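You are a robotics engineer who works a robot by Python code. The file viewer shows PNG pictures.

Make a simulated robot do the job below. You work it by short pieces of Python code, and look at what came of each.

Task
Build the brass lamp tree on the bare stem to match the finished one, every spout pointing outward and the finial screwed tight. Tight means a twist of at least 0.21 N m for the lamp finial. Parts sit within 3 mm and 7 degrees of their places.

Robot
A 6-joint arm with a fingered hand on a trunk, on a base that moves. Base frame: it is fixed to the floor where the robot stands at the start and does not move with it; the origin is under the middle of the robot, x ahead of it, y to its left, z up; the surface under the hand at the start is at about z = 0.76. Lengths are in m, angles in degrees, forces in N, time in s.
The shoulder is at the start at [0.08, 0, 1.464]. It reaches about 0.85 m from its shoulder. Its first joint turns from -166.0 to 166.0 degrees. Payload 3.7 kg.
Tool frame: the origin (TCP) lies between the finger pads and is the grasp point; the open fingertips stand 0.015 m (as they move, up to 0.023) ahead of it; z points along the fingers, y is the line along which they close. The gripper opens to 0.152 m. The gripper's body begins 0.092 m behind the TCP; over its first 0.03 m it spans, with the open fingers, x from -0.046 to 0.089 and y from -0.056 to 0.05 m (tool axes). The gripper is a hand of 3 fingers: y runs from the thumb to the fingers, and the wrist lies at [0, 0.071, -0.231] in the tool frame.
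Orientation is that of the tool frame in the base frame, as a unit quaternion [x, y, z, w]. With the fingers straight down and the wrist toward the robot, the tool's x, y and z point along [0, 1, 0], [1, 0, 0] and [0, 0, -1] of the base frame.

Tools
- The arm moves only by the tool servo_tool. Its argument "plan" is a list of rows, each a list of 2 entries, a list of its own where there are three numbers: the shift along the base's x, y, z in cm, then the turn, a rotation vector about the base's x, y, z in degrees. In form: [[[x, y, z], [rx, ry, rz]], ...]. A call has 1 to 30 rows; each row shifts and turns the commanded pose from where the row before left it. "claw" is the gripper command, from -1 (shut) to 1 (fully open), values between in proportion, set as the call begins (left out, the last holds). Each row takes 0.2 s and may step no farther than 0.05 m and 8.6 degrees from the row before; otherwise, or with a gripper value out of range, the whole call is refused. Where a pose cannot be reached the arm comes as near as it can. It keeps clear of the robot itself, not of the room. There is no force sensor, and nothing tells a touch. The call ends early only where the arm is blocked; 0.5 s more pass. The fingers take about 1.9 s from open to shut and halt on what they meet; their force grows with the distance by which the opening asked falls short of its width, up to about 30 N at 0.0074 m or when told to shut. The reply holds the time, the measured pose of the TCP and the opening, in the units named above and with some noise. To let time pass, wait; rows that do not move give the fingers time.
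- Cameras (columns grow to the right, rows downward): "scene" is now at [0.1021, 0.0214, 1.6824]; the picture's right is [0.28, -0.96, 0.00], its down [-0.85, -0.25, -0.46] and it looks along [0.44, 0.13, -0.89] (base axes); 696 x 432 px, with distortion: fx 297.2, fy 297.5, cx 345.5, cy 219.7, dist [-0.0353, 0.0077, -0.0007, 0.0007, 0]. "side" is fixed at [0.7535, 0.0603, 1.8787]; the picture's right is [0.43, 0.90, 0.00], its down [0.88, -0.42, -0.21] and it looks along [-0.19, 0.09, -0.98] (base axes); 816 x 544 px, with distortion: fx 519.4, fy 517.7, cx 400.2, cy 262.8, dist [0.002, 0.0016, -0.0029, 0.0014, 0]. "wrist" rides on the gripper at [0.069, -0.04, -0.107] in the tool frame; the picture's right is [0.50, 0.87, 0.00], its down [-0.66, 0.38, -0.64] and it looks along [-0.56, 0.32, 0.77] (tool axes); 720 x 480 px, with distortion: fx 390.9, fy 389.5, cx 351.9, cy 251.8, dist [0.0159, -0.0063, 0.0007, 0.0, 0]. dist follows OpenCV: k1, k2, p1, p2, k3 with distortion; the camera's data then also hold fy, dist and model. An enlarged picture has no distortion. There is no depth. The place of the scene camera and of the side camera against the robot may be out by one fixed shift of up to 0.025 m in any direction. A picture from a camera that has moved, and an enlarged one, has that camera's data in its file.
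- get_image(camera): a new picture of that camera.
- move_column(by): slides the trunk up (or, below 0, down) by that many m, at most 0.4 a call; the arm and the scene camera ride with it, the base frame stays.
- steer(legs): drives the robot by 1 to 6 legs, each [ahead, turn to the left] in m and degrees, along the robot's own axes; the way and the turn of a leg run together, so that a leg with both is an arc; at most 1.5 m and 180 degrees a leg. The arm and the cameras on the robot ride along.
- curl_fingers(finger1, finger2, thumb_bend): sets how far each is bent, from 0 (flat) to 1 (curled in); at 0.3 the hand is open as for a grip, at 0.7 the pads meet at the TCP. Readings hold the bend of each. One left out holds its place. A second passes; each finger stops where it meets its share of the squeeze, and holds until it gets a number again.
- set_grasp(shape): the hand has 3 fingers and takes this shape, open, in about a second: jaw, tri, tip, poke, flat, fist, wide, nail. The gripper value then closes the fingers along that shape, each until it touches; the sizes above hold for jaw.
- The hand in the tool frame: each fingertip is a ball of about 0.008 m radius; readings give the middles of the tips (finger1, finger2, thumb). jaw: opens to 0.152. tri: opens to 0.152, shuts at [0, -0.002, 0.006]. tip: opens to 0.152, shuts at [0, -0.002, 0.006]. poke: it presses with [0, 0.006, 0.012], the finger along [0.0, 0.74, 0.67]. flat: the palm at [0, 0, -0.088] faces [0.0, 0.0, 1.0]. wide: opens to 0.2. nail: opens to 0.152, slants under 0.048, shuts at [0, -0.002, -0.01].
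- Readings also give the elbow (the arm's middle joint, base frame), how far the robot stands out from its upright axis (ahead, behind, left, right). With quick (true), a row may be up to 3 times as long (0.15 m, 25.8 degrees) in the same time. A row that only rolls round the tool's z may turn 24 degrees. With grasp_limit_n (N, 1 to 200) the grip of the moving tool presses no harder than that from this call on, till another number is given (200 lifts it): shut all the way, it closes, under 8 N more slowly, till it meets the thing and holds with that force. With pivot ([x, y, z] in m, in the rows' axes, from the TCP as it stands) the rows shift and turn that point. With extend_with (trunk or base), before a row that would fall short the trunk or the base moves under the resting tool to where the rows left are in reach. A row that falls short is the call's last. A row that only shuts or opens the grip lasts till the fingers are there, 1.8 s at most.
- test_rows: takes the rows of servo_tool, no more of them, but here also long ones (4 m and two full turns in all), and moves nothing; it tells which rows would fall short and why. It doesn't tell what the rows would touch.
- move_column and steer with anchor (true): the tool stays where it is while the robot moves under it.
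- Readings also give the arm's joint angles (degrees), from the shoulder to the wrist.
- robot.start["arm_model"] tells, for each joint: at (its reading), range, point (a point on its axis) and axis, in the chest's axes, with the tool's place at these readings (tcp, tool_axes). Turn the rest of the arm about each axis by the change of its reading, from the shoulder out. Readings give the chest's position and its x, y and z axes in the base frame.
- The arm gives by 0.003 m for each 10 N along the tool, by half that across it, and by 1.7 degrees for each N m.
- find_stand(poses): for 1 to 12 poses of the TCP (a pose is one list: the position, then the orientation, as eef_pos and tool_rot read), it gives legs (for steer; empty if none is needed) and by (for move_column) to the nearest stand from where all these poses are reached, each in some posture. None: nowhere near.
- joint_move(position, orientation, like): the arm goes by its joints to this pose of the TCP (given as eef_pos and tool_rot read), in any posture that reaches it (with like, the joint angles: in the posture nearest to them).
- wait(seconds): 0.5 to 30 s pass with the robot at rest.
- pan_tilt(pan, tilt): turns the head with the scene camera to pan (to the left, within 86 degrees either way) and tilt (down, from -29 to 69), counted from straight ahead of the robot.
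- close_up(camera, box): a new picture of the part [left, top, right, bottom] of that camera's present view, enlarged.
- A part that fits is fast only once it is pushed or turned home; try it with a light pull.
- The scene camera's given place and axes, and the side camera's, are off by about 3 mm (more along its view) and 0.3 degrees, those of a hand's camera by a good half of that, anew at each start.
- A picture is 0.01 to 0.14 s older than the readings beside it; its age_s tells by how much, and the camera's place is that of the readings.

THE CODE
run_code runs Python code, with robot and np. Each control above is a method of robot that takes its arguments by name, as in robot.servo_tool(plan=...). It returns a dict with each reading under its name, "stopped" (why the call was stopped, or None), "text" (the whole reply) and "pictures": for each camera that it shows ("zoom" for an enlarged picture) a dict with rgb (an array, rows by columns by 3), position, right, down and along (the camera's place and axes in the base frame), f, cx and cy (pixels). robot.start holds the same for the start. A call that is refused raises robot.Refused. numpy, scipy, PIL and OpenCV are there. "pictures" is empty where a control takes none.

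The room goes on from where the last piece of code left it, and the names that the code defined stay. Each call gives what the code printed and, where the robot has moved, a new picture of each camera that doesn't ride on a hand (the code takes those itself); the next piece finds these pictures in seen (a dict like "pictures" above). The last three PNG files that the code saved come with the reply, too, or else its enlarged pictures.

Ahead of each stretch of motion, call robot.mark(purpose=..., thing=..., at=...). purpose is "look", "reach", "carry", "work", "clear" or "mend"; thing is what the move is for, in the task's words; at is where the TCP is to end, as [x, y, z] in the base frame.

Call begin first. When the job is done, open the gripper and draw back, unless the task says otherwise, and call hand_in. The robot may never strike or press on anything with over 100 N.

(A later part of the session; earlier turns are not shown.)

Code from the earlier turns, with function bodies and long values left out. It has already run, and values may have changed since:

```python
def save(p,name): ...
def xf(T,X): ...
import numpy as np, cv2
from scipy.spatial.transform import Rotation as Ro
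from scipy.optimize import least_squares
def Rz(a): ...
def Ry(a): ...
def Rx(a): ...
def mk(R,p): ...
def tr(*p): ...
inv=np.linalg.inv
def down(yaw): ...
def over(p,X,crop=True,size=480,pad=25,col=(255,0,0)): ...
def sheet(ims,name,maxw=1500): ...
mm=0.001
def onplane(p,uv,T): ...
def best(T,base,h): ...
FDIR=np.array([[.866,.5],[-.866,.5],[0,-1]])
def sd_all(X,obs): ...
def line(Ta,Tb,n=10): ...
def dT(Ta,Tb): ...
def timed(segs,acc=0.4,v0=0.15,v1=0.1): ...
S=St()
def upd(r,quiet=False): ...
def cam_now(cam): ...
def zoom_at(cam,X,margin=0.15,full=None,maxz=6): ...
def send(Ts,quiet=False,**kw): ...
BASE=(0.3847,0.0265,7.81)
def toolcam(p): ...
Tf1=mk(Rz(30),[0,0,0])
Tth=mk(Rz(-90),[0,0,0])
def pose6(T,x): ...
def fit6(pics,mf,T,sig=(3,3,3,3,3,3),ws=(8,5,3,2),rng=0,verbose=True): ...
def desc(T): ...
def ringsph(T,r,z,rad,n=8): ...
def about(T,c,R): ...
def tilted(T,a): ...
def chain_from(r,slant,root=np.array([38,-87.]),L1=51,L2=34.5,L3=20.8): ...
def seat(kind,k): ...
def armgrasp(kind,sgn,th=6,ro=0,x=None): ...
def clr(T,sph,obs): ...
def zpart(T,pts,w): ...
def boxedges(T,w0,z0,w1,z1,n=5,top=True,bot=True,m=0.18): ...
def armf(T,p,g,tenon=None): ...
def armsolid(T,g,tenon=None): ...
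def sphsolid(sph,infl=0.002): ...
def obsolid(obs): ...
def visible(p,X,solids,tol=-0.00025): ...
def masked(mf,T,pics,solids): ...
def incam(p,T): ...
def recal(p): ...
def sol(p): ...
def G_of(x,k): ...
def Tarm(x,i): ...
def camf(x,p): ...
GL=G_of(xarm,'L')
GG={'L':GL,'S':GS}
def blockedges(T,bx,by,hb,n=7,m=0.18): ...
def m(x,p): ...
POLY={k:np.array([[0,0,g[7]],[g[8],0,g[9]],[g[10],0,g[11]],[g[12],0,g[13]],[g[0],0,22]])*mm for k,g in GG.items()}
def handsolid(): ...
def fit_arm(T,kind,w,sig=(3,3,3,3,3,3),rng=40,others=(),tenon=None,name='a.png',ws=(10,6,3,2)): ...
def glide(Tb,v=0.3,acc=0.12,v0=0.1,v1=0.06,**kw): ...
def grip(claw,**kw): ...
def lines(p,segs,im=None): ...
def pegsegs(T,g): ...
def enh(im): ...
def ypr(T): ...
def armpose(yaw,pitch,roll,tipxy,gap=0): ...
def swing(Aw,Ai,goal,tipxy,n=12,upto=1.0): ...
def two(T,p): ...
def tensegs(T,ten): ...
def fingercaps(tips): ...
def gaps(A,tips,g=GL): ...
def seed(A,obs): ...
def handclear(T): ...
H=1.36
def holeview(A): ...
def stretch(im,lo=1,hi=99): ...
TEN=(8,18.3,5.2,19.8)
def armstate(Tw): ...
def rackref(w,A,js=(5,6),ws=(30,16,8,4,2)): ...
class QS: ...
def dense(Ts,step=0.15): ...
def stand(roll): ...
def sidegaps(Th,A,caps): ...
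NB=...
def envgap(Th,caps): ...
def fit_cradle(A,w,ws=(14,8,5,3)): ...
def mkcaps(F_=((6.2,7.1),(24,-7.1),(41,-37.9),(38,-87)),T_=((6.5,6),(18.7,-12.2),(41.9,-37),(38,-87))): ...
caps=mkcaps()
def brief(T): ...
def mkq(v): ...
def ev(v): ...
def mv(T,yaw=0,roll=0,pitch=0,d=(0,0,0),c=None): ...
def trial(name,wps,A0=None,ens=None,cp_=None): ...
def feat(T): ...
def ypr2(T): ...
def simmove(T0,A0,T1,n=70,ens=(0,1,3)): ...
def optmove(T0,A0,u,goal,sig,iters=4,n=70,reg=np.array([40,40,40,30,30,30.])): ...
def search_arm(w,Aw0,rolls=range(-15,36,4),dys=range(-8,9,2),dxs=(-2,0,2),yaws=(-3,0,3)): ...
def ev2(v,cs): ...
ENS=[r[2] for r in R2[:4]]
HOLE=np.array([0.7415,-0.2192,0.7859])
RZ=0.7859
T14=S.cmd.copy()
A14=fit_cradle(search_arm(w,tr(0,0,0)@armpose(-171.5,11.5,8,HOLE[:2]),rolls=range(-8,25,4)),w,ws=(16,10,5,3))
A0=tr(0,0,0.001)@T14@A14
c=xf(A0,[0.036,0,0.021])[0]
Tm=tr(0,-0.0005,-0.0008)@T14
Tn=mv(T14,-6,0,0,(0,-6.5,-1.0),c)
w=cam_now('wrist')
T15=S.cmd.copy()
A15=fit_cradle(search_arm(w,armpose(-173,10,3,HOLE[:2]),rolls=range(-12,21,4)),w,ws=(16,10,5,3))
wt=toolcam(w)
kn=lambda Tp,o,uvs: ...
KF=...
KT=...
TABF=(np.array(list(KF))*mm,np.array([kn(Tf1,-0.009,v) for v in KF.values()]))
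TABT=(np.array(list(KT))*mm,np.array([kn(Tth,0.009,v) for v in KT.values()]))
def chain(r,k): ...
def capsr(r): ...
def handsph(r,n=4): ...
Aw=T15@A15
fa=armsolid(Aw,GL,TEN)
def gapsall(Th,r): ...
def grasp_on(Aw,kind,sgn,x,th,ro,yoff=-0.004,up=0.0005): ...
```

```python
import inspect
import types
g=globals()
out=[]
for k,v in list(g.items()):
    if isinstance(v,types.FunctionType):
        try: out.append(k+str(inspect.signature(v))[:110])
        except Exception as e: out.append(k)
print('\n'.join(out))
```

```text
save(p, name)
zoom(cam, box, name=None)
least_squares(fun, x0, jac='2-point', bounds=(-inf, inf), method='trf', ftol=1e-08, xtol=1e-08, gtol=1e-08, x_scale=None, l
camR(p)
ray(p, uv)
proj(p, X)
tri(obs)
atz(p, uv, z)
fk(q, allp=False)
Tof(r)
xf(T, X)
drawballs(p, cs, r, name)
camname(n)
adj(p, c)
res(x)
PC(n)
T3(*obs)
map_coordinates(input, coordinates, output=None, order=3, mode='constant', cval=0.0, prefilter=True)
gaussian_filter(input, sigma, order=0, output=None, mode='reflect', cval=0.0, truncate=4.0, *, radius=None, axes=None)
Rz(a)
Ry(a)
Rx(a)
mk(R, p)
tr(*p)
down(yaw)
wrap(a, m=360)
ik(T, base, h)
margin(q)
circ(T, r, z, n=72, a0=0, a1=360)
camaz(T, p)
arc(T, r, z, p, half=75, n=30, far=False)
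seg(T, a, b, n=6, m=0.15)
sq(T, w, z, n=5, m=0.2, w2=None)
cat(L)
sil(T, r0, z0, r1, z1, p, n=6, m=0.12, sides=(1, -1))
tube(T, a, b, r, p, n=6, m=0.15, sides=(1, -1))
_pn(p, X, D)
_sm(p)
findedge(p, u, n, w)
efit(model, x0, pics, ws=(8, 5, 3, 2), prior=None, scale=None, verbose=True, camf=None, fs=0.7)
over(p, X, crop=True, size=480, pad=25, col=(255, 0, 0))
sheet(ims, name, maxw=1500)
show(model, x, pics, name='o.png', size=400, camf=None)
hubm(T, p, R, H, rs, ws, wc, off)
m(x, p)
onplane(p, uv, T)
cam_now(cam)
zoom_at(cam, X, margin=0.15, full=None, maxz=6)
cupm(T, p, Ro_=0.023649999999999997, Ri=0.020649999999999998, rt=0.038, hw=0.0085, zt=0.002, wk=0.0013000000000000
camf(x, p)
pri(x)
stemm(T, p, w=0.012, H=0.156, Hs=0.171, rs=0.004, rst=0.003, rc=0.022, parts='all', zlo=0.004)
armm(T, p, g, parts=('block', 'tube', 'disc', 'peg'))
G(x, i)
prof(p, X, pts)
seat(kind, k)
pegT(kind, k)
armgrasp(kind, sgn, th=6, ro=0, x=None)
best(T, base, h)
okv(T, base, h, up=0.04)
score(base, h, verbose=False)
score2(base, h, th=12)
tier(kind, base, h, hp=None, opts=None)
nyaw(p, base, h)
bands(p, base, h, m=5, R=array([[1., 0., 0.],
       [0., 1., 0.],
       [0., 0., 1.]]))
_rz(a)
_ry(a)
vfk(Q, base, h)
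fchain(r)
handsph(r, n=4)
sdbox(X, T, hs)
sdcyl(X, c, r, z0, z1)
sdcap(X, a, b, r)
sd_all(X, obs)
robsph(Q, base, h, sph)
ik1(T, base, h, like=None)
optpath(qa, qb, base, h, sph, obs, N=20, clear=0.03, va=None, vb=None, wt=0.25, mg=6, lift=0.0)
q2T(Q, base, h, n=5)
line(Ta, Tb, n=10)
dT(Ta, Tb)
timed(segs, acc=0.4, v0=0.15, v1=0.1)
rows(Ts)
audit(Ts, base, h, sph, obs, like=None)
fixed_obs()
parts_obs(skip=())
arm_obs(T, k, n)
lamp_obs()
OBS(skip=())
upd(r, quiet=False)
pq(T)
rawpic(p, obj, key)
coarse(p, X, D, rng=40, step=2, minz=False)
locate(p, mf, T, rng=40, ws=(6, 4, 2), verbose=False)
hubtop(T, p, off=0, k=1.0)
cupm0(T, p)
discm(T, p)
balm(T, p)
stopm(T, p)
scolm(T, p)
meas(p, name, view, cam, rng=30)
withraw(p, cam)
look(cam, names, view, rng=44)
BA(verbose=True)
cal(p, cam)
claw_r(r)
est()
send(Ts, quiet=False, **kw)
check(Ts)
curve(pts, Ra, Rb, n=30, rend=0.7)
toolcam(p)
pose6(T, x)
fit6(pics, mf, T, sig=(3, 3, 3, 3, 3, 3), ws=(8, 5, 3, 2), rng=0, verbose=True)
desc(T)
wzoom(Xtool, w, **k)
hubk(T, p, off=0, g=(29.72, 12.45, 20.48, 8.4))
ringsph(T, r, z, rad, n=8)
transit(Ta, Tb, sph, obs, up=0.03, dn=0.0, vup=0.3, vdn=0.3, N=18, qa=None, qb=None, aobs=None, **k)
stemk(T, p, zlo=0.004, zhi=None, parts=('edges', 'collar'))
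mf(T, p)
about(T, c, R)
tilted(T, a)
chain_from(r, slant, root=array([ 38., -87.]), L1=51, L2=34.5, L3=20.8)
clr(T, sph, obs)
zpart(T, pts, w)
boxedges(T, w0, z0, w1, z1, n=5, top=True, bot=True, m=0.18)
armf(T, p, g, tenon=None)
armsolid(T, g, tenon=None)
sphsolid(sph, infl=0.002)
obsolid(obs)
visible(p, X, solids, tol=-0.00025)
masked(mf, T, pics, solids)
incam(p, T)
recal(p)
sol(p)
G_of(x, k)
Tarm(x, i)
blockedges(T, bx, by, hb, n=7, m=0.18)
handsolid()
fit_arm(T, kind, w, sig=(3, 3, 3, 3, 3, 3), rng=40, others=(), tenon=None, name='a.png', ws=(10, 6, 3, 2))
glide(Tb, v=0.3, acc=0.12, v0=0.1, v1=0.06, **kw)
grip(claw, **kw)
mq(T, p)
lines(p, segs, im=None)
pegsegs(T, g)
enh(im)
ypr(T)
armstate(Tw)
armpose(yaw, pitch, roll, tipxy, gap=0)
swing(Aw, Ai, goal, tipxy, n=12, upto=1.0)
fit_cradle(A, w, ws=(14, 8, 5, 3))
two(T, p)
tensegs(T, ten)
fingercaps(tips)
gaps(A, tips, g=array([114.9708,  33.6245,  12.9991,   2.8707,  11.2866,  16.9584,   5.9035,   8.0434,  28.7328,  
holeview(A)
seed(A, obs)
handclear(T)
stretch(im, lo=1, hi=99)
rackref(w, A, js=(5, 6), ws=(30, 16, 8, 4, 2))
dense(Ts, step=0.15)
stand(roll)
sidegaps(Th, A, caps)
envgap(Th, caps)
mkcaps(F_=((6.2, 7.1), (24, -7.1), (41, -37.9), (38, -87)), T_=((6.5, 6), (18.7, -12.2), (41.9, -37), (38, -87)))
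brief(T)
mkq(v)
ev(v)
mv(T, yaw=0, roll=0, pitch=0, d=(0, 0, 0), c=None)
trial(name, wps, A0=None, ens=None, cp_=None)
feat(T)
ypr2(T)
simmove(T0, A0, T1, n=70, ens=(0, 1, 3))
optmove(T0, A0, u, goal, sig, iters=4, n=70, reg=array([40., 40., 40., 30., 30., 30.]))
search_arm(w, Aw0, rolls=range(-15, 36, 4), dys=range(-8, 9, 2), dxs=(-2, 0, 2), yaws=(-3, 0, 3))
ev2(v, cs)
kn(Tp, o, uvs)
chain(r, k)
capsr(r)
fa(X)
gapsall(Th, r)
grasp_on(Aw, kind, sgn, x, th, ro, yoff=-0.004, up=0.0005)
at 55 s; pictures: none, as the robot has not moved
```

```python
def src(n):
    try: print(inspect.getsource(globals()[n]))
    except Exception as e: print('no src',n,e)
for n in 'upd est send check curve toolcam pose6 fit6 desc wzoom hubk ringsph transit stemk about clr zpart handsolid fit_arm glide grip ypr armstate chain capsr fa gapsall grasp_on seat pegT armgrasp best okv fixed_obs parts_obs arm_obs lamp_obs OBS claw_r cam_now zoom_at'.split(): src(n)
```

```text
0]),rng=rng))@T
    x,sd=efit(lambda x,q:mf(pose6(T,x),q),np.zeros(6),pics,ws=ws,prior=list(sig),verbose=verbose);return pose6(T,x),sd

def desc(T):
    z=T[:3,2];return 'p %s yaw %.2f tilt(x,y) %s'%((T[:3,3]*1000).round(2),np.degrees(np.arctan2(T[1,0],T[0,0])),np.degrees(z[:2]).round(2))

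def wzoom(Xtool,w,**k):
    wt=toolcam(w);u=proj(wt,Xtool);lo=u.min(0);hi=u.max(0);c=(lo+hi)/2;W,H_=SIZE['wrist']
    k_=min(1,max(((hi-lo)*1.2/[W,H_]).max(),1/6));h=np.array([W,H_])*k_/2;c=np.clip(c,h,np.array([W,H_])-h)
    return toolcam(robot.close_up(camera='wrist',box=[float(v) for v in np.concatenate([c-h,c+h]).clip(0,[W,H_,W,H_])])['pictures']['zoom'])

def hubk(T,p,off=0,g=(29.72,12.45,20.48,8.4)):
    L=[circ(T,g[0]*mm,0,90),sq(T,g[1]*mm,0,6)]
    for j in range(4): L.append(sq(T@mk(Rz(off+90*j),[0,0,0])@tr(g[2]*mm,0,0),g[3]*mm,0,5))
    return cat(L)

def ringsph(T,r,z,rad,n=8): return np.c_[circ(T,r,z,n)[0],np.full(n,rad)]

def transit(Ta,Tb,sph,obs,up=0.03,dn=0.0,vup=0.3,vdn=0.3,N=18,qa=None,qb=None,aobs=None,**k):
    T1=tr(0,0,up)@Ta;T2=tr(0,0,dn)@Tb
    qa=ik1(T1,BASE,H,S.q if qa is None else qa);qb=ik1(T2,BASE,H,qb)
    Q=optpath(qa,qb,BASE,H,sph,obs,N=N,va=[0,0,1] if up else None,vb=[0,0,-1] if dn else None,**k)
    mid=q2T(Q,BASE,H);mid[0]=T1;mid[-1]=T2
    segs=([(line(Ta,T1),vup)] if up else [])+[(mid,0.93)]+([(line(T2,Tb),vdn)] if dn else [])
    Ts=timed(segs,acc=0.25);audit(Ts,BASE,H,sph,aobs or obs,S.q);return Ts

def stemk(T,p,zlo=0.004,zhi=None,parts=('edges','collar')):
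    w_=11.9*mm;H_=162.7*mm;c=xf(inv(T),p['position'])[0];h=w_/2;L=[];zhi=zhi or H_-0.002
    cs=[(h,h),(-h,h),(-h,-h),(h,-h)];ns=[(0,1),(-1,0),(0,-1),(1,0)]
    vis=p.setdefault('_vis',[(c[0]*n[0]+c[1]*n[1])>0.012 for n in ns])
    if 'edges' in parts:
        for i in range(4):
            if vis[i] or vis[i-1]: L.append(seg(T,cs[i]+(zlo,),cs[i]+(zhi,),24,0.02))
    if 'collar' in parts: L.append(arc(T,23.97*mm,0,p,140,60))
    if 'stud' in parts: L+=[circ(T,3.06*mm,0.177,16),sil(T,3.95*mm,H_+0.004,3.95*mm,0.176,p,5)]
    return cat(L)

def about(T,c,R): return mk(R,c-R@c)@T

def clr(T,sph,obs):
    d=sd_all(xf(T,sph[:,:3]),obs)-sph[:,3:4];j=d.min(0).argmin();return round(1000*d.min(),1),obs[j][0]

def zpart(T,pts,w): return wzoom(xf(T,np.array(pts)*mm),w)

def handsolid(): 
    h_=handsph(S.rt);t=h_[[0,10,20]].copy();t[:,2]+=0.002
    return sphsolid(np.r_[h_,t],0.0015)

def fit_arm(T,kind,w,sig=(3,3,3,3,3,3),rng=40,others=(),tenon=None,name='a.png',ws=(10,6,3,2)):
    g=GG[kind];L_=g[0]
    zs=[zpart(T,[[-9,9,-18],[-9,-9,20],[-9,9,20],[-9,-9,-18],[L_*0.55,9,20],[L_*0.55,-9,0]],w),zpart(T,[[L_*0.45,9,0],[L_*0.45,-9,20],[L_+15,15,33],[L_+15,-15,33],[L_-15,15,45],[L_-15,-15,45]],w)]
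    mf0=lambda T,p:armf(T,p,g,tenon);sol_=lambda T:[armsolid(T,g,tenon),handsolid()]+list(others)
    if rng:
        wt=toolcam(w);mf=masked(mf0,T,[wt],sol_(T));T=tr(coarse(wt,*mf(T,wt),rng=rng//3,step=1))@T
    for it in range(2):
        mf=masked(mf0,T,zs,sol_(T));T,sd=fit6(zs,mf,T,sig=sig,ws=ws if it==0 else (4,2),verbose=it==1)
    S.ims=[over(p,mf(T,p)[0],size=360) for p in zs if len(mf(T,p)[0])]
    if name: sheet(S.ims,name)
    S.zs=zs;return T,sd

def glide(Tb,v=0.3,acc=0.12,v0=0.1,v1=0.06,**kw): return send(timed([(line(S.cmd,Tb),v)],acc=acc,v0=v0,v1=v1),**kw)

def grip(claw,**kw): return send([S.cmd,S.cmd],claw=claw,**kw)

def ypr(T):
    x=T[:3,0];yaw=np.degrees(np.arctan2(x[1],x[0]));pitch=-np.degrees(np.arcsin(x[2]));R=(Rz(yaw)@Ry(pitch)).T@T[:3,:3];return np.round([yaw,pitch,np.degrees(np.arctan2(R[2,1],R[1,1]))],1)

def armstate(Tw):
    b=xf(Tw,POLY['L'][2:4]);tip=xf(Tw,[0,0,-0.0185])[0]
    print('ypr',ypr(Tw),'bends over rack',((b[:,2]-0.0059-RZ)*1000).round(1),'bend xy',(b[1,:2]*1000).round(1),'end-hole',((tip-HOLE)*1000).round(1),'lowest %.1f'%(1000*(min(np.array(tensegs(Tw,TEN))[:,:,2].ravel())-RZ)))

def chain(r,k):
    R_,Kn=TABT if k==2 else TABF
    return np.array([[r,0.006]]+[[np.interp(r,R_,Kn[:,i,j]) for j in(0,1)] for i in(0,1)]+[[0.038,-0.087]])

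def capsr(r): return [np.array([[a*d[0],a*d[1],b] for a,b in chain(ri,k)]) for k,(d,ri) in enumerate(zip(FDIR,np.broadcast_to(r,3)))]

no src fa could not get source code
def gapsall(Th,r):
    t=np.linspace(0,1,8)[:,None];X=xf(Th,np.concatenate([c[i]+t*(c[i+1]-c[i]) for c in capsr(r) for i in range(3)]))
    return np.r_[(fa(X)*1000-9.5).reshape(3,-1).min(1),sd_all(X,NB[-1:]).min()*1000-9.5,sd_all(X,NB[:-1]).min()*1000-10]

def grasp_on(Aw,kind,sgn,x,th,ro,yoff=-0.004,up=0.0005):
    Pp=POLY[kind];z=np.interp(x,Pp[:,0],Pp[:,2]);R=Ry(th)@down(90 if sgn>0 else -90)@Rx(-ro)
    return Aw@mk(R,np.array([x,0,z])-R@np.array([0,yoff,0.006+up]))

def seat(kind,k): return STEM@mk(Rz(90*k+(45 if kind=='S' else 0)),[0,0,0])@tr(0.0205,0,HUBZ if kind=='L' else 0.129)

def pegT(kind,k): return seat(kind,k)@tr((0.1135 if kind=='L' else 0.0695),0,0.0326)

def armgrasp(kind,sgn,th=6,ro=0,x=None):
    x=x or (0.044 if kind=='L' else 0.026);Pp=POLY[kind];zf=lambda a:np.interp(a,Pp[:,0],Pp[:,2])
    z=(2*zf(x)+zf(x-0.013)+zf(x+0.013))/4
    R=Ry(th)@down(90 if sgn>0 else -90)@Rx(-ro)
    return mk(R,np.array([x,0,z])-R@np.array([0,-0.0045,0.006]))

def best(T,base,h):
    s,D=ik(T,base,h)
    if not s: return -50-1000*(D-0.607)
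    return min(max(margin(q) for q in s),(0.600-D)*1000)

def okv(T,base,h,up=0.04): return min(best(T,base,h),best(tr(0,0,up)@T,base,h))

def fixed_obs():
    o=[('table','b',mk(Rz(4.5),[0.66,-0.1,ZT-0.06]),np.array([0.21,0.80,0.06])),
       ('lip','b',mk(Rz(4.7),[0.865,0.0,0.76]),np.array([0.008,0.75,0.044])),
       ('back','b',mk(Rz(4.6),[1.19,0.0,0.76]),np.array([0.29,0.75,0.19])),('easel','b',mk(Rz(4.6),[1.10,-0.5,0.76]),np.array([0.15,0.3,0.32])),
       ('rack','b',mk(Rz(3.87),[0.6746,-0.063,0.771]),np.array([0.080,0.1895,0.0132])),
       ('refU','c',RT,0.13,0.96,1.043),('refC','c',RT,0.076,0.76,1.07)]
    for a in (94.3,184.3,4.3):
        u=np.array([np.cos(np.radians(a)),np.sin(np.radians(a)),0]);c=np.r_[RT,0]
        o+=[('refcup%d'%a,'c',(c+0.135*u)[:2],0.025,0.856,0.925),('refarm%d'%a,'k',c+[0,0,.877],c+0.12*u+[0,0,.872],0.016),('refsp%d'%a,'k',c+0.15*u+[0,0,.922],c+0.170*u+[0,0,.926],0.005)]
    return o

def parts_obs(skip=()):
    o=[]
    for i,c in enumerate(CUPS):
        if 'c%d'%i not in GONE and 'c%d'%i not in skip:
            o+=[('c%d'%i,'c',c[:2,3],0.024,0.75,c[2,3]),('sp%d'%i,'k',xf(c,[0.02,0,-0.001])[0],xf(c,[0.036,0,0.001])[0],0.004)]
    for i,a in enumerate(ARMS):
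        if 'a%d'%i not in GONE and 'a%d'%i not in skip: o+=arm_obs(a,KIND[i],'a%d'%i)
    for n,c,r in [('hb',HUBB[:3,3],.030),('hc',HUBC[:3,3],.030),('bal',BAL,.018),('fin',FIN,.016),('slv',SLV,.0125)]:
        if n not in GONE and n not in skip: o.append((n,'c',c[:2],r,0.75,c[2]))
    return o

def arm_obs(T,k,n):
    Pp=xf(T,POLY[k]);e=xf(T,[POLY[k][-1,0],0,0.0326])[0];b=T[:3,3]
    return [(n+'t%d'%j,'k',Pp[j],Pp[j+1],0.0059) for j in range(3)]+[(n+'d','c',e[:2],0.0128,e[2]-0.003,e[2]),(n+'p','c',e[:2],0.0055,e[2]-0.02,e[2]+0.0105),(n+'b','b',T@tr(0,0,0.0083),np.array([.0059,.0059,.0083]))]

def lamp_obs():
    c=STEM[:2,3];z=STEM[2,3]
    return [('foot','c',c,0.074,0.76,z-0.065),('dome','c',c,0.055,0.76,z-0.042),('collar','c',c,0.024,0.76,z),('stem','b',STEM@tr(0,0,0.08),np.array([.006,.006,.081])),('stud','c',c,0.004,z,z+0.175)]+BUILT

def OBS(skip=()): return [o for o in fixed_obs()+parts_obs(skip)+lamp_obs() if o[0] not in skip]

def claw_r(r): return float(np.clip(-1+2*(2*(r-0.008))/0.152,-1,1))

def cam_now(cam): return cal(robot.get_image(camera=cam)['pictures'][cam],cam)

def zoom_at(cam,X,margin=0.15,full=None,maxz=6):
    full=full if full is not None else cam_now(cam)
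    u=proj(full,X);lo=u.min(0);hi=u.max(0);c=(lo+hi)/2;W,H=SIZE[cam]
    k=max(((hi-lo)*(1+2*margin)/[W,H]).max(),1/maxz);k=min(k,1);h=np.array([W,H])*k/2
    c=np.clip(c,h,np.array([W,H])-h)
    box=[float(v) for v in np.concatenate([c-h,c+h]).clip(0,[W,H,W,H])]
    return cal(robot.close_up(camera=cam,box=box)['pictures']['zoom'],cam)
at 55 s; pictures: none, as the robot has not moved
```

```python
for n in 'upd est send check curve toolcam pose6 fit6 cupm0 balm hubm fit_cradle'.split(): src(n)
print(GG, POLY, TEN, HOLE, RZ, H, BASE)
print(S.cmd.round(4), S.q, S.rt, S.tips)
print(desc(T15), desc(A15))
w=robot.get_image(camera='wrist')['pictures']['wrist']; save(w,'a.png')
zs_=zoom_at('side',np.array([[0.60,-0.28,0.78],[0.78,-0.15,0.85]])); save(zs_,'b.png')
zc_=zoom_at('scene',np.array([[0.60,-0.28,0.78],[0.78,-0.15,0.85]])); save(zc_,'c.png')
```

```text
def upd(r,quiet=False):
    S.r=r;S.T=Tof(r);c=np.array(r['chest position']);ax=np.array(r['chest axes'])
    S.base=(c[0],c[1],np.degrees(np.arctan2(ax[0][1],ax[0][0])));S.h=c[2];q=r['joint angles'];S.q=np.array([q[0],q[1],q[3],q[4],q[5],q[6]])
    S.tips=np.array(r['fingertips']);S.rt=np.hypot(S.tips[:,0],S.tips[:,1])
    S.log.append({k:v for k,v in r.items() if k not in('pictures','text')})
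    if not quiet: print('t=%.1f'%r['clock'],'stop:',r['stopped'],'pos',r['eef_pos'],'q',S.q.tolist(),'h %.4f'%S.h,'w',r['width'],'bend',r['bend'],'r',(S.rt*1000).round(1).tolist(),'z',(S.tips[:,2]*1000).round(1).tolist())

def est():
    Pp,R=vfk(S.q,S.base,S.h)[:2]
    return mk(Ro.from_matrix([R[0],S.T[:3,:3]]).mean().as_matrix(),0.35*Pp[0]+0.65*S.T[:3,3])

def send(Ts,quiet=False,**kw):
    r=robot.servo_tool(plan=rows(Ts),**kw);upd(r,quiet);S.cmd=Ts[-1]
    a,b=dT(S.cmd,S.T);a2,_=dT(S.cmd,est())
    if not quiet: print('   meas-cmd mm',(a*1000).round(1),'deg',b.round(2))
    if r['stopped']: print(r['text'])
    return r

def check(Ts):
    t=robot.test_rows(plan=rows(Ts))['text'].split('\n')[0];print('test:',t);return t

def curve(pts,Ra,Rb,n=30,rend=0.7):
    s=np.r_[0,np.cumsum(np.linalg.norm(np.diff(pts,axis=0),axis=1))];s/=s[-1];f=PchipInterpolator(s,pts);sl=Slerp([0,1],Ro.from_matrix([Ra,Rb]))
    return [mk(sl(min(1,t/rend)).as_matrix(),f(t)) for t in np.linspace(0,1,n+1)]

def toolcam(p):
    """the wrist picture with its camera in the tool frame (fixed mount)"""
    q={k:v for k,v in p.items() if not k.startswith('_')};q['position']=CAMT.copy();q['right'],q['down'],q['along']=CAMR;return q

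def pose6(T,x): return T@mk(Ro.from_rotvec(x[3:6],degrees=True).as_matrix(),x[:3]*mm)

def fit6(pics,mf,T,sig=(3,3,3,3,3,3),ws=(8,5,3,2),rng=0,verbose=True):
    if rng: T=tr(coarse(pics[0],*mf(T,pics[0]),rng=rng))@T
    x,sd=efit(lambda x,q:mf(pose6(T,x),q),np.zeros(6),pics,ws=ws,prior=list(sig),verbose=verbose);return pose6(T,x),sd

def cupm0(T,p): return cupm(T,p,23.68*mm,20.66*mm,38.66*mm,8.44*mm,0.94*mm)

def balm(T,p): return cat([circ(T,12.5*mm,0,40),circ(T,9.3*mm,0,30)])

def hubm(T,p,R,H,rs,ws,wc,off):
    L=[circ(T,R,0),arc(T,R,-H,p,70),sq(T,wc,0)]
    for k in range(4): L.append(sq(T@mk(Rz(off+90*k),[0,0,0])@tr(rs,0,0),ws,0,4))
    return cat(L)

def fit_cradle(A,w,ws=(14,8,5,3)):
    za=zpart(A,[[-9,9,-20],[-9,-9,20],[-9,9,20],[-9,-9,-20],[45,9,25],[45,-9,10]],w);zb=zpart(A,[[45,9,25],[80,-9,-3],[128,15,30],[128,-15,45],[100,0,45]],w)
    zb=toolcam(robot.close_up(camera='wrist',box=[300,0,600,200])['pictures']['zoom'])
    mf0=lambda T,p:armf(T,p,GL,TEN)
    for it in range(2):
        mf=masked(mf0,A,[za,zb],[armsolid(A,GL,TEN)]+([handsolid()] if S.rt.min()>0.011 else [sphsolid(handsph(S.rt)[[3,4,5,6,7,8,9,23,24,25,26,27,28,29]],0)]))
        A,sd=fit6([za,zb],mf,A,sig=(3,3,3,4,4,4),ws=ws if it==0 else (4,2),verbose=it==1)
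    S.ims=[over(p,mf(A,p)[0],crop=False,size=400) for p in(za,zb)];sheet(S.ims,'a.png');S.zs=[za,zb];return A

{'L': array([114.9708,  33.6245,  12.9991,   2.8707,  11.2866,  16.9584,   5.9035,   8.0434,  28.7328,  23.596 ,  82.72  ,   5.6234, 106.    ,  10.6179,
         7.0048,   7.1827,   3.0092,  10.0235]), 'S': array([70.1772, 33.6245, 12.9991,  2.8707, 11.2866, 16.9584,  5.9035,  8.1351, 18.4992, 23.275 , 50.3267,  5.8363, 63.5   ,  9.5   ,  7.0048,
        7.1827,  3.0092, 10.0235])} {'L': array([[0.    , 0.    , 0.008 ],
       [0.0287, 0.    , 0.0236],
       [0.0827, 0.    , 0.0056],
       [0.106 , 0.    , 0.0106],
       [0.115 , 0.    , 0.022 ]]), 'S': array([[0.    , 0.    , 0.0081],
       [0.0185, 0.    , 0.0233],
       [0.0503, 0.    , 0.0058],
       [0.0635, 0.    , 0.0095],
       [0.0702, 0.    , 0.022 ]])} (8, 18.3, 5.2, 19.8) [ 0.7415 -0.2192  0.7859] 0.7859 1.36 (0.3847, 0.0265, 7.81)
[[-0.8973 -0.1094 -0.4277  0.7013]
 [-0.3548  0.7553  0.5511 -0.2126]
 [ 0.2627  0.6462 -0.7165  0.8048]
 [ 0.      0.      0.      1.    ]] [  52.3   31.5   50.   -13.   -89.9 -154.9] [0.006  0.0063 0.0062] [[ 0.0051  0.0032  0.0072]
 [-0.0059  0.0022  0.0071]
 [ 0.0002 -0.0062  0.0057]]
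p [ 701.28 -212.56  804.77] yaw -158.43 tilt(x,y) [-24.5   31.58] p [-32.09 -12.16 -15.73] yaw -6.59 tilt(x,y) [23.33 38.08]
at 55 s; pictures: a.png, b.png, c.png
```

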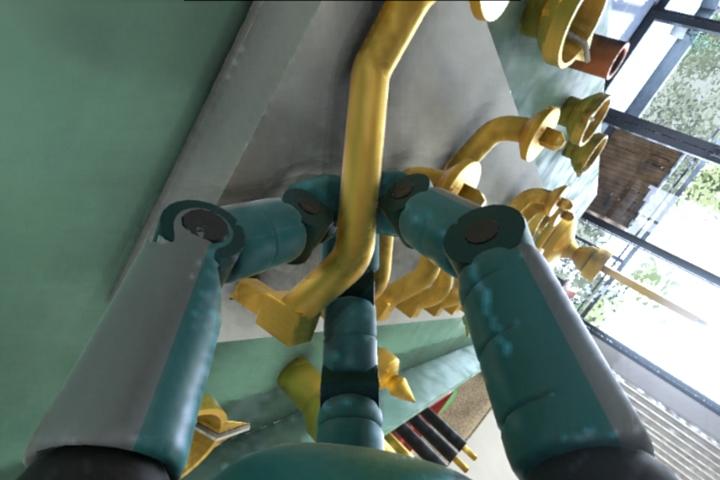

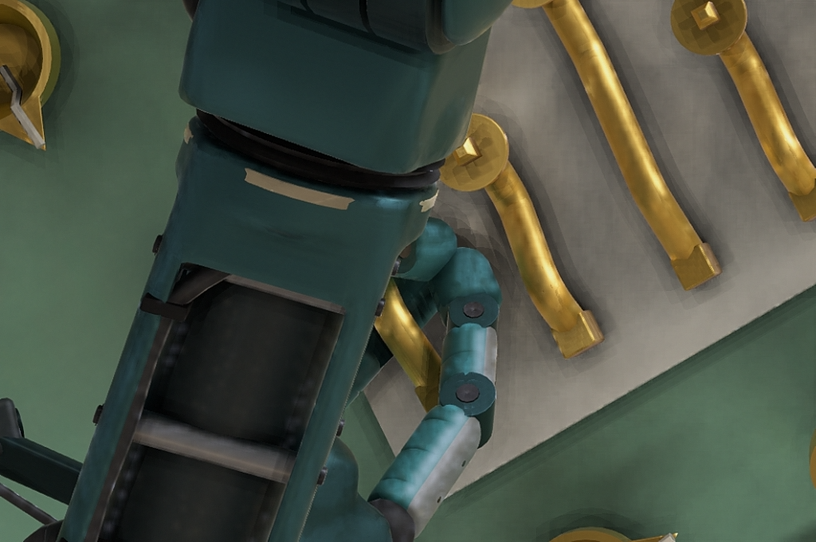

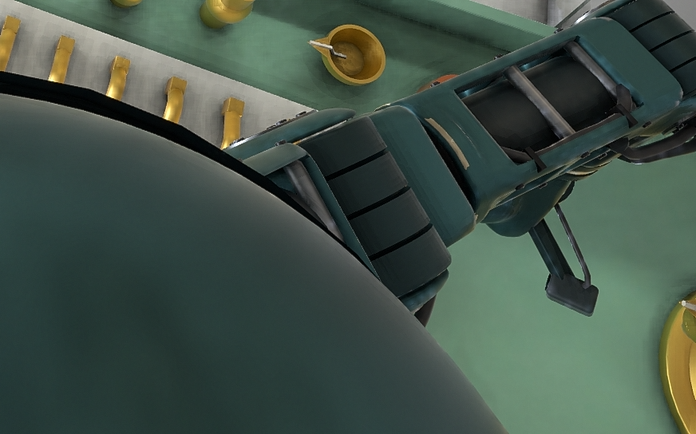

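```python
Aw=T15@A15
print(ypr(Aw),desc(Aw)); armstate(Aw)
print([ (o[0],o[1]) for o in NB])
print(gapsall(T15,0.0062).round(1))
for r in (10,14,18,22,26): print(r,gapsall(T15,np.array([r,r,6.2])*mm).round(1),gapsall(T15,np.array([r,r,r])*mm).round(1))
# hand in arm frame
Ha=inv(Aw)@T15; print(Ha.round(3))
for k,c in enumerate(capsr(0.0062)): print(k,(xf(Ha,c)*1000).round(1).tolist())
Tg=grasp_on(Aw,'L',-1,0.044,18.4,0,yoff=-0.0025)
print((inv(Aw)@Tg).round(3), dT(T15,Tg))
print(gapsall(Tg,0.022).round(1))
print(TABF,TABT)
```

```text
[-172.2    9.6    2. ] p [ 738.13 -219.03  799.75] yaw -172.23 tilt(x,y) [-9.75  0.7 ]
ypr [-172.2    9.6    2. ] bends over rack [-0.3  0.7] bend xy [ 632.8 -233. ] end-hole [-0.2 -0.1 -4.4] lowest -6.2
[('a6t0', 'k'), ('a6t1', 'k'), ('a6t2', 'k'), ('a6d', 'c'), ('a6p', 'c'), ('a6b', 'b'), ('rack', 'b')]
[-1.8  3.1  0.6  1.1  9.6]
10 [-0.4  4.9  0.6  1.1  7.5] [-0.4  4.9  2.9 -1.4  7.5]
14 [1.  6.8 0.6 1.1 5.4] [ 1.   6.8  5.4 -4.   5.4]
18 [2.5 9.3 0.6 1.1 3.3] [ 2.5  9.3  7.9 -6.6  3.3]
22 [ 4.  11.9  0.6  1.1  1.3] [ 4.  11.9 10.4 -9.1  1.3]
26 [ 6.  13.9  0.6  1.1 -0.6] [  6.   13.9  13.1 -11.7  -0.6]
[[ 0.88  -0.102  0.464  0.034]
 [ 0.245 -0.74  -0.626 -0.011]
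 [ 0.407  0.665 -0.627  0.011]
 [ 0.     0.     0.     1.   ]]
0 [[41.5, -15.7, 11.8], [48.1, -10.4, 32.1], [45.9, 6.2, 63.1], [21.0, 37.5, 91.8]]
1 [[32.0, -18.4, 7.4], [11.5, -20.5, 15.2], [-16.6, -11.1, 34.2], [-37.0, 21.4, 65.0]]
2 [[37.7, -10.2, 3.4], [30.5, 10.5, 6.5], [21.4, 43.2, 6.6], [-2.2, 71.6, 40.5]]
[[ 0.949  0.    -0.316  0.046]
 [ 0.    -1.    -0.    -0.003]
 [-0.316 -0.    -0.949  0.025]
 [ 0.     0.     0.     1.   ]] (array([-0.0127, -0.0098,  0.0115]), array([-32.978 , -51.4818, -16.8631]))
[-1.9 -1.7  4.1  6.3 10.2]
(array([0.0062, 0.0167, 0.022 , 0.0333, 0.0483, 0.084 ]), array([[[ 0.024 , -0.0071],
        [ 0.041 , -0.0379]],

       [[ 0.0352, -0.0077],
        [ 0.0499, -0.0392]],

       [[ 0.0406, -0.008 ],
        [ 0.054 , -0.0397]],

       [[ 0.0498, -0.0087],
        [ 0.0606, -0.0421]],

       [[ 0.0618, -0.0115],
        [ 0.0671, -0.0451]],

       [[ 0.0816, -0.0155],
        [ 0.0709, -0.0478]]])) (array([0.0065, 0.0176, 0.022 , 0.0345, 0.0484, 0.084 ]), array([[[ 0.0187, -0.0122],
        [ 0.0419, -0.037 ]],

       [[ 0.0297, -0.0114],
        [ 0.0519, -0.0381]],

       [[ 0.0334, -0.0112],
        [ 0.0547, -0.0387]],

       [[ 0.0436, -0.0126],
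        [ 0.0626, -0.0415]],

       [[ 0.0537, -0.0129],
        [ 0.0684, -0.0455]],

       [[ 0.0819, -0.0134],
        [ 0.0703, -0.046 ]]]))
at 55 s; pictures: none, as the robot has not moved
```

```python
import time
_t8=np.linspace(0,1,8)[:,None]
def cpts(r): return np.concatenate([c[i]+_t8*(c[i+1]-c[i]) for c in capsr(r) for i in range(3)])
def gapsv(Ts,rs):
    X=np.array([xf(T,cpts(r)) for T,r in zip(Ts,rs)]);n=len(Ts)
    return np.c_[(fa(X)*1000-9.5).reshape(n,3,-1).min(2),sd_all(X,NB[-1:]).reshape(n,-1).min(1)*1000-9.5,sd_all(X,NB[:-1]).reshape(n,-1).min(1)*1000-10]
Tg=grasp_on(Aw,'L',-1,0.044,18.4,0,yoff=-0.0035)
def P6(v): return mk(Ro.from_rotvec(v[3:],degrees=True).as_matrix()@T15[:3,:3],T15[:3,3]+v[:3]*mm)
d_,r_=dT(T15,Tg);vg=np.r_[d_*1000,r_]
NA,NC=4,2
def build(x,n=3):
    r1,r2,r3=x[:3];V=np.r_[[np.zeros(6)],x[3:].reshape(-1,6),[vg]]
    Ts=[];rs=[];st=[]
    for i in range(NA+NC):
        ra=np.array([r1,r2,6.2])*mm if i<NA else np.array([r3]*3)*mm
        if i==NA:
            for t in (0.33,0.66,1): Ts.append(P6(V[i]));rs.append((np.array([r1,r2,6.2])*(1-t)+r3*t)*mm);st.append(i)
        for t in np.arange(1,n+1)/n: Ts.append(P6(V[i]+t*(V[i+1]-V[i])));rs.append(ra);st.append(i)
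    return Ts,rs,V
def cost(x):
    Ts,rs,V=build(x);g=gapsv(Ts,rs);need=np.array([1.0,1.0,1.0,1.5,2.5])
    W=np.array([1,1,1,.4,.4,.4])
    return np.r_[np.maximum(need-g,0).ravel()*3,(np.diff(V,axis=0)*W).ravel()*0.15,(np.diff(V,2,axis=0)*W).ravel()*0.25,(x[2]-26)*0.1]
x0=np.r_[22,22,26,(np.linspace(0,1,NA+NC+1)[1:-1,None]*vg).ravel()]
x0[3:]=(np.linspace(0,1,NA+NC+1)[1:-1,None]*vg*[0.3,1,0,1,1,1]).ravel()
t0=time.time();sol_=least_squares(cost,x0,diff_step=None,x_scale=1,max_nfev=60);print(time.time()-t0,sol_.cost)
Ts,rs,V=build(sol_.x);print(sol_.x[:3].round(1));print(V.round(1));print(gapsv(Ts,rs).round(1))
```

```text
10.545208930969238 16.622307954558696
[26.6 23.1 26. ]
[[  0.    0.    0.    0.    0.    0. ]
 [  3.5  -3.5   0.8  -3.  -10.8  -0.6]
 [  4.8  -5.6   0.3  -9.8 -21.5  -5.4]
 [  5.6  -8.   -0.5 -17.7 -30.3  -9. ]
 [  5.   -8.7   0.7 -26.  -34.7  -9.2]
 [ -3.   -8.5   5.5 -28.5 -44.3 -12.9]
 [-12.8  -8.8  11.5 -33.  -51.5 -16.9]]
[[ 4.8 12.   0.8  1.3  2.4]
 [ 3.3 10.7  1.   1.5  3.8]
 [ 1.7  9.1  1.1  1.7  5.3]
 [ 1.4  7.8  1.   1.6  6.6]
 [ 1.2  6.5  1.   1.6  7.9]
 [ 1.2  5.2  1.   1.6  9.2]
 [ 1.   4.1  1.2  1.5  9.4]
 [ 0.9  2.9  1.3  1.4  8.9]
 [ 1.   1.8  1.6  1.4  8.3]
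 [ 1.   1.4  1.1  2.1  7.9]
 [ 1.   1.   0.6  2.   7.5]
 [ 1.   0.6  0.1  1.4  7.4]
 [ 0.9  1.   5.   1.4  7.4]
 [ 0.9  1.3  9.9  1.4  7.5]
 [ 0.8  1.7 15.2  0.8  7.5]
 [ 1.   1.5 14.   1.5  7.5]
 [ 1.2  1.5 11.9  1.7  7.8]
 [ 1.2  1.6 10.1  1.9  8.4]
 [ 1.   1.5  8.5  2.7  8.9]
 [ 1.   1.6  7.4  3.6  9.3]
 [ 1.1  1.9  7.1  4.5  9.9]]
at 55 s; pictures: none, as the robot has not moved
```

```python
Vout=V.copy()
def bend_r(r): return float(0.3+(84-r)/190)
robot.mark(purpose='mend',thing='long arm',at=[float(v) for v in Tg[:3,3]])
upd(robot.curl_fingers(finger1=bend_r(26.5),finger2=bend_r(23.0)))
w=robot.get_image(camera='wrist')['pictures']['wrist']
A16=fit_cradle(A15,w);print(desc(A16));armstate(S.cmd@A16)
save(w,'b.png')
```

```text
t=55.7 stop: None pos [0.7005, -0.2133, 0.8036] q [52.3, 31.5, 50.0, -13.0, -89.8, -155.0] h 1.3611 w 0.0115 bend [0.6, 0.62, 0.94] r [26.3, 22.1, 14.3] z [6.5, 5.7, -7.2]
  fit ['20/139 med 0.59', '21/91 med 0.56']
p [-30.09 -12.67 -17.27] yaw -5.39 tilt(x,y) [24.56 37.98]
ypr [-175.1   11.1    1.5] bends over rack [-1.2 -0.8] bend xy [ 631.4 -229.7] end-hole [-0.9 -2.  -3. ] lowest -4.8
at 56 s; pictures: scene, side, a.png, b.png
```

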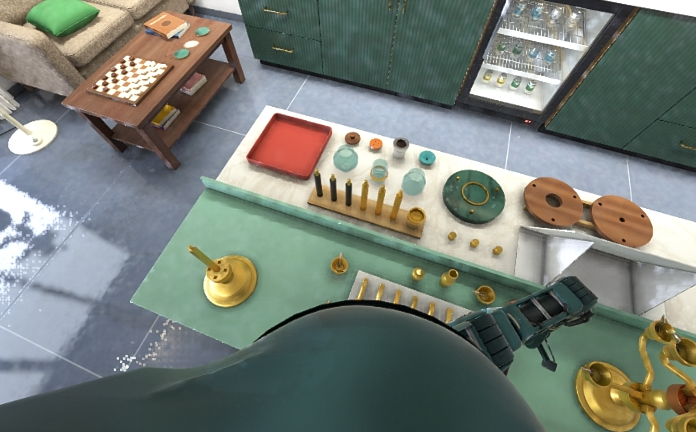

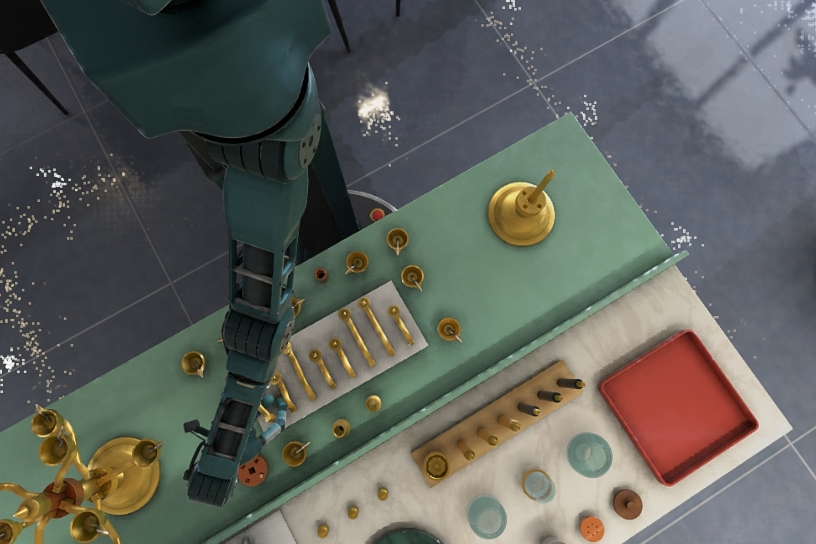

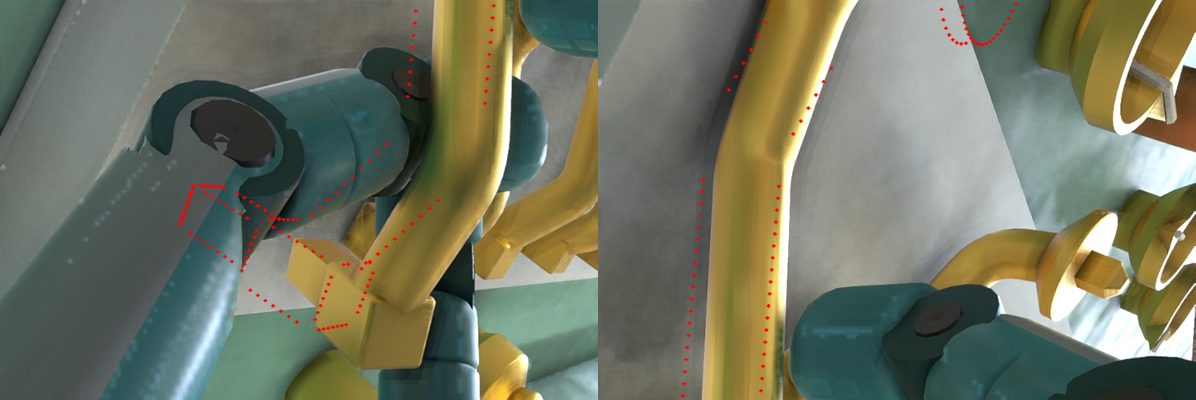

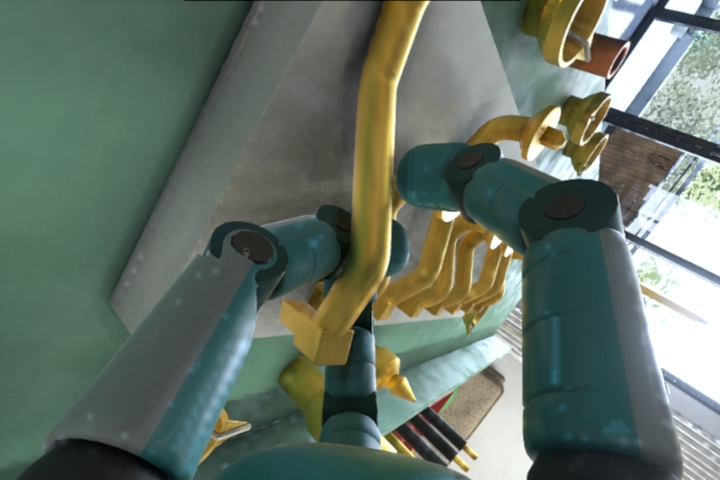

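```python
print(S.tips)
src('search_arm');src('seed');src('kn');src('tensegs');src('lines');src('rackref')
z1=toolcam(robot.close_up(camera='wrist',box=[230,190,470,390])['pictures']['zoom']);save(z1,'a.png')
zs_=zoom_at('side',np.array([[0.60,-0.28,0.78],[0.78,-0.15,0.85]])); save(zs_,'b.png')
z2=toolcam(robot.close_up(camera='wrist',box=[270,0,570,200])['pictures']['zoom']);save(z2,'c.png')
print(z1['f'],z1['cx'],z1['cy'],z1['rgb'].shape)
```

```text
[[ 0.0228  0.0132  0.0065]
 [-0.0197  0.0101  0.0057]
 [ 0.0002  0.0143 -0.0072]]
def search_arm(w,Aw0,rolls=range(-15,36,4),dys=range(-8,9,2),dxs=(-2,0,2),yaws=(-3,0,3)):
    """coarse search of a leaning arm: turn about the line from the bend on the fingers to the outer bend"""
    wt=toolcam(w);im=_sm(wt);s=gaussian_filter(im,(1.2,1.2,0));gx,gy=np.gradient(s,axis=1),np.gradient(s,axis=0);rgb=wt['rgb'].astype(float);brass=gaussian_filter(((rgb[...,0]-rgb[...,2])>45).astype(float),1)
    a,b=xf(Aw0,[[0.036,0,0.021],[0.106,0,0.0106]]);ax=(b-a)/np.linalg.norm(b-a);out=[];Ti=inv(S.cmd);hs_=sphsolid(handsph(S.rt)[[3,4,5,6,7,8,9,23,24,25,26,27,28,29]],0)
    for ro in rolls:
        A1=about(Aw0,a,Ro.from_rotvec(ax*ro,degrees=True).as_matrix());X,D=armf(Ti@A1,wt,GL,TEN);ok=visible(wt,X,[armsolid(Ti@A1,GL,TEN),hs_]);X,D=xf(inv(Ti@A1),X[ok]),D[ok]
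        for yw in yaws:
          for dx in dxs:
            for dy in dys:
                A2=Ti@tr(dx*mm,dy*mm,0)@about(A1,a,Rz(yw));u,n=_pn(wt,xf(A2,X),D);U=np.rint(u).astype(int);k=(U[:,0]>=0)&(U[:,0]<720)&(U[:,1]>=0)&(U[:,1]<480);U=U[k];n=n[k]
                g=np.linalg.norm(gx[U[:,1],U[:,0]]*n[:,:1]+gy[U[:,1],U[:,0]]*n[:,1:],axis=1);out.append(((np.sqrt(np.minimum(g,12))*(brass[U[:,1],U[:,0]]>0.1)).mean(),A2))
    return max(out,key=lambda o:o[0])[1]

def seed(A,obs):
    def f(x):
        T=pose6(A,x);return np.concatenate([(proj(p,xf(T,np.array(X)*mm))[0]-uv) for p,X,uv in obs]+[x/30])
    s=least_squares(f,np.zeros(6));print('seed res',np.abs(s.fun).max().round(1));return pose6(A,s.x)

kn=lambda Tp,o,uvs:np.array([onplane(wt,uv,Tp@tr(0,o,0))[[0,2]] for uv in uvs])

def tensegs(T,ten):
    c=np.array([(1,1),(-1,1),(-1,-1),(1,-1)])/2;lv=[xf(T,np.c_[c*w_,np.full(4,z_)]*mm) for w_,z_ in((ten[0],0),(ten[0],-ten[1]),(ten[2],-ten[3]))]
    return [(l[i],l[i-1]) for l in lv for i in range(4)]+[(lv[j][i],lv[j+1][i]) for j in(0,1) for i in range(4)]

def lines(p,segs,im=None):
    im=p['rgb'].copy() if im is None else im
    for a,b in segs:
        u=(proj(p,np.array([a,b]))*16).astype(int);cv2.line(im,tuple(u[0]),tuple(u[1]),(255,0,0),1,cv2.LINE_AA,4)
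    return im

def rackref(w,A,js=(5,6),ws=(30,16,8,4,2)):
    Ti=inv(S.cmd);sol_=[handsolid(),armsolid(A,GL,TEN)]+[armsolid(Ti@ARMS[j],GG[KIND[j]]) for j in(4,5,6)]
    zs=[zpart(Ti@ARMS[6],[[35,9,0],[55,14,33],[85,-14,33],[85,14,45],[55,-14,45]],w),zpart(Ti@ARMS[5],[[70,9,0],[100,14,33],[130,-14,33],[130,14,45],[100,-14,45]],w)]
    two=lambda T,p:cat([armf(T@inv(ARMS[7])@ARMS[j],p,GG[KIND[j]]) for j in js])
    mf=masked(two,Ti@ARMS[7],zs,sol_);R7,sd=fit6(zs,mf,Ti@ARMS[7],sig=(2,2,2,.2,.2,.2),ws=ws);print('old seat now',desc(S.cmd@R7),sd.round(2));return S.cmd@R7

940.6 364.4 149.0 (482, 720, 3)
at 56 s; pictures: a.png, b.png, c.png
```

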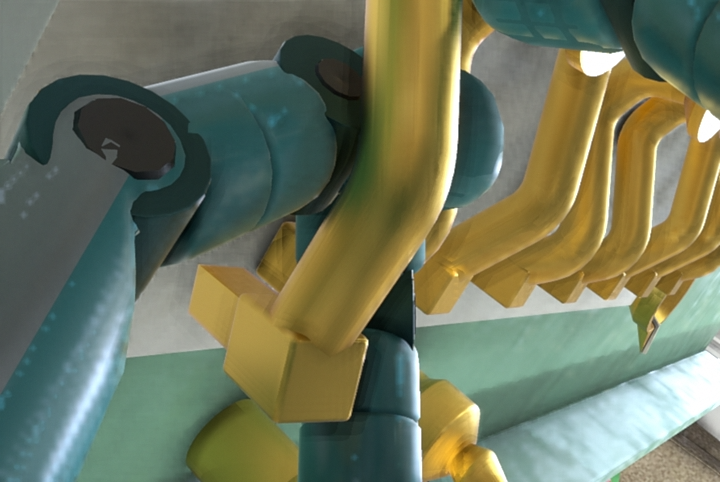

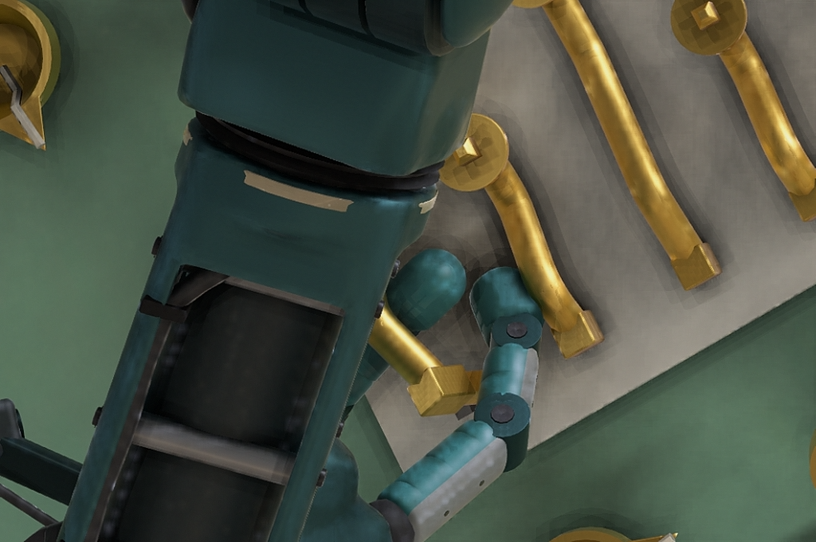

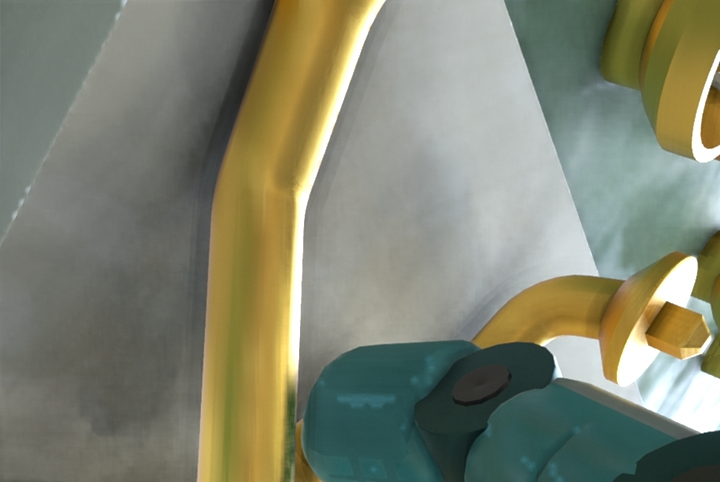

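```python
h_=5.65
obs_=[(z1,(h_,h_,0),(241,295)),(z1,(-h_,h_,0),(225,368)),(z1,(h_,h_,17),(293,337)),(z1,(-h_,h_,17),(281,422)),(z1,(h_,-h_,17),(367,337)),(z1,(-h_,-h_,17),(352,418)),(z1,(4,4,-18.3),(198,265)),(z1,(-4,4,-18.3),(190,312)),(z2,(82.7,0,5.6),(262,188))]
A16=seed(A15,obs_)
mf0=lambda T,p:armf(T,p,GL,TEN)
for it in range(2):
    mf=masked(mf0,A16,[z1,z2],[armsolid(A16,GL,TEN)])
    A16,sd=fit6([z1,z2],mf,A16,sig=(2,2,2,3,3,3),ws=(6,4,2),verbose=True)
print(desc(A16),sd.round(2));Aw=S.cmd@A16;armstate(Aw);print(desc(Aw))
sheet([over(p,mf(A16,p)[0],crop=False,size=400) for p in(z1,z2)]+[over(zs_,mf0(Aw,zs_)[0],crop=False,size=500)],'a.png')
print('tips in arm frame',(xf(inv(A16),S.tips)*1000).round(1))
print('tips world',(xf(S.cmd,S.tips)*1000).round(1))
print('poly world',(xf(Aw,POLY['L'])*1000).round(1),'tenon end',(xf(Aw,[0,0,-0.019])*1000).round(1),'disc',(xf(Aw,[0.115,0,0.0336])*1000).round(1))
print('poly tool',(xf(A16,POLY['L'])*1000).round(1),'tenon end',(xf(A16,[0,0,-0.019])*1000).round(1))
```

```text
seed res 5.2
  fit ['108/130 med 0.66', '46/56 med 0.52']
  fit ['106/132 med 0.64', '46/65 med 0.50']
p [-29.41   2.32 -21.36] yaw -14.17 tilt(x,y) [32.94 15.72] [0.07 0.11 0.19 0.15 0.18 0.1 ]
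ypr [-170.9   17.6  -22.5] bends over rack [ 1.9 -0.7] bend xy [ 634.5 -232.6] end-hole [-1.  14.8 11.7] lowest 8.8
p [ 736.54 -212.16  813.85] yaw -170.91 tilt(x,y) [-12.38 -24.15]
tips in arm frame [[ 55.4 -20.4  11.5]
 [ 20.9 -16.7 -13.1]
 [ 29.3 -16.5   9.4]]
tips world [[ 676.6 -207.1  814.6]
 [ 715.4 -194.8  802. ]
 [ 702.6 -205.8  819.2]]
poly world [[ 734.8 -215.5  820.9]
 [ 704.4 -226.4  825.9]
 [ 657.5 -227.   793.7]
 [ 634.5 -232.6  791.1]
 [ 623.6 -238.7  798.4]] tenon end [[ 740.6 -204.1  797.1]] disc [[ 621.1 -243.6  808.6]]
poly tool [[-24.8   4.5 -27.6]
 [  7.7   2.9 -24.1]
 [ 41.5 -13.2  18.7]
 [ 63.4 -16.7  27.3]
 [ 77.3 -15.4  23.4]] tenon end [[-40.3  -2.9  -6.7]]
at 56 s; pictures: a.png
```

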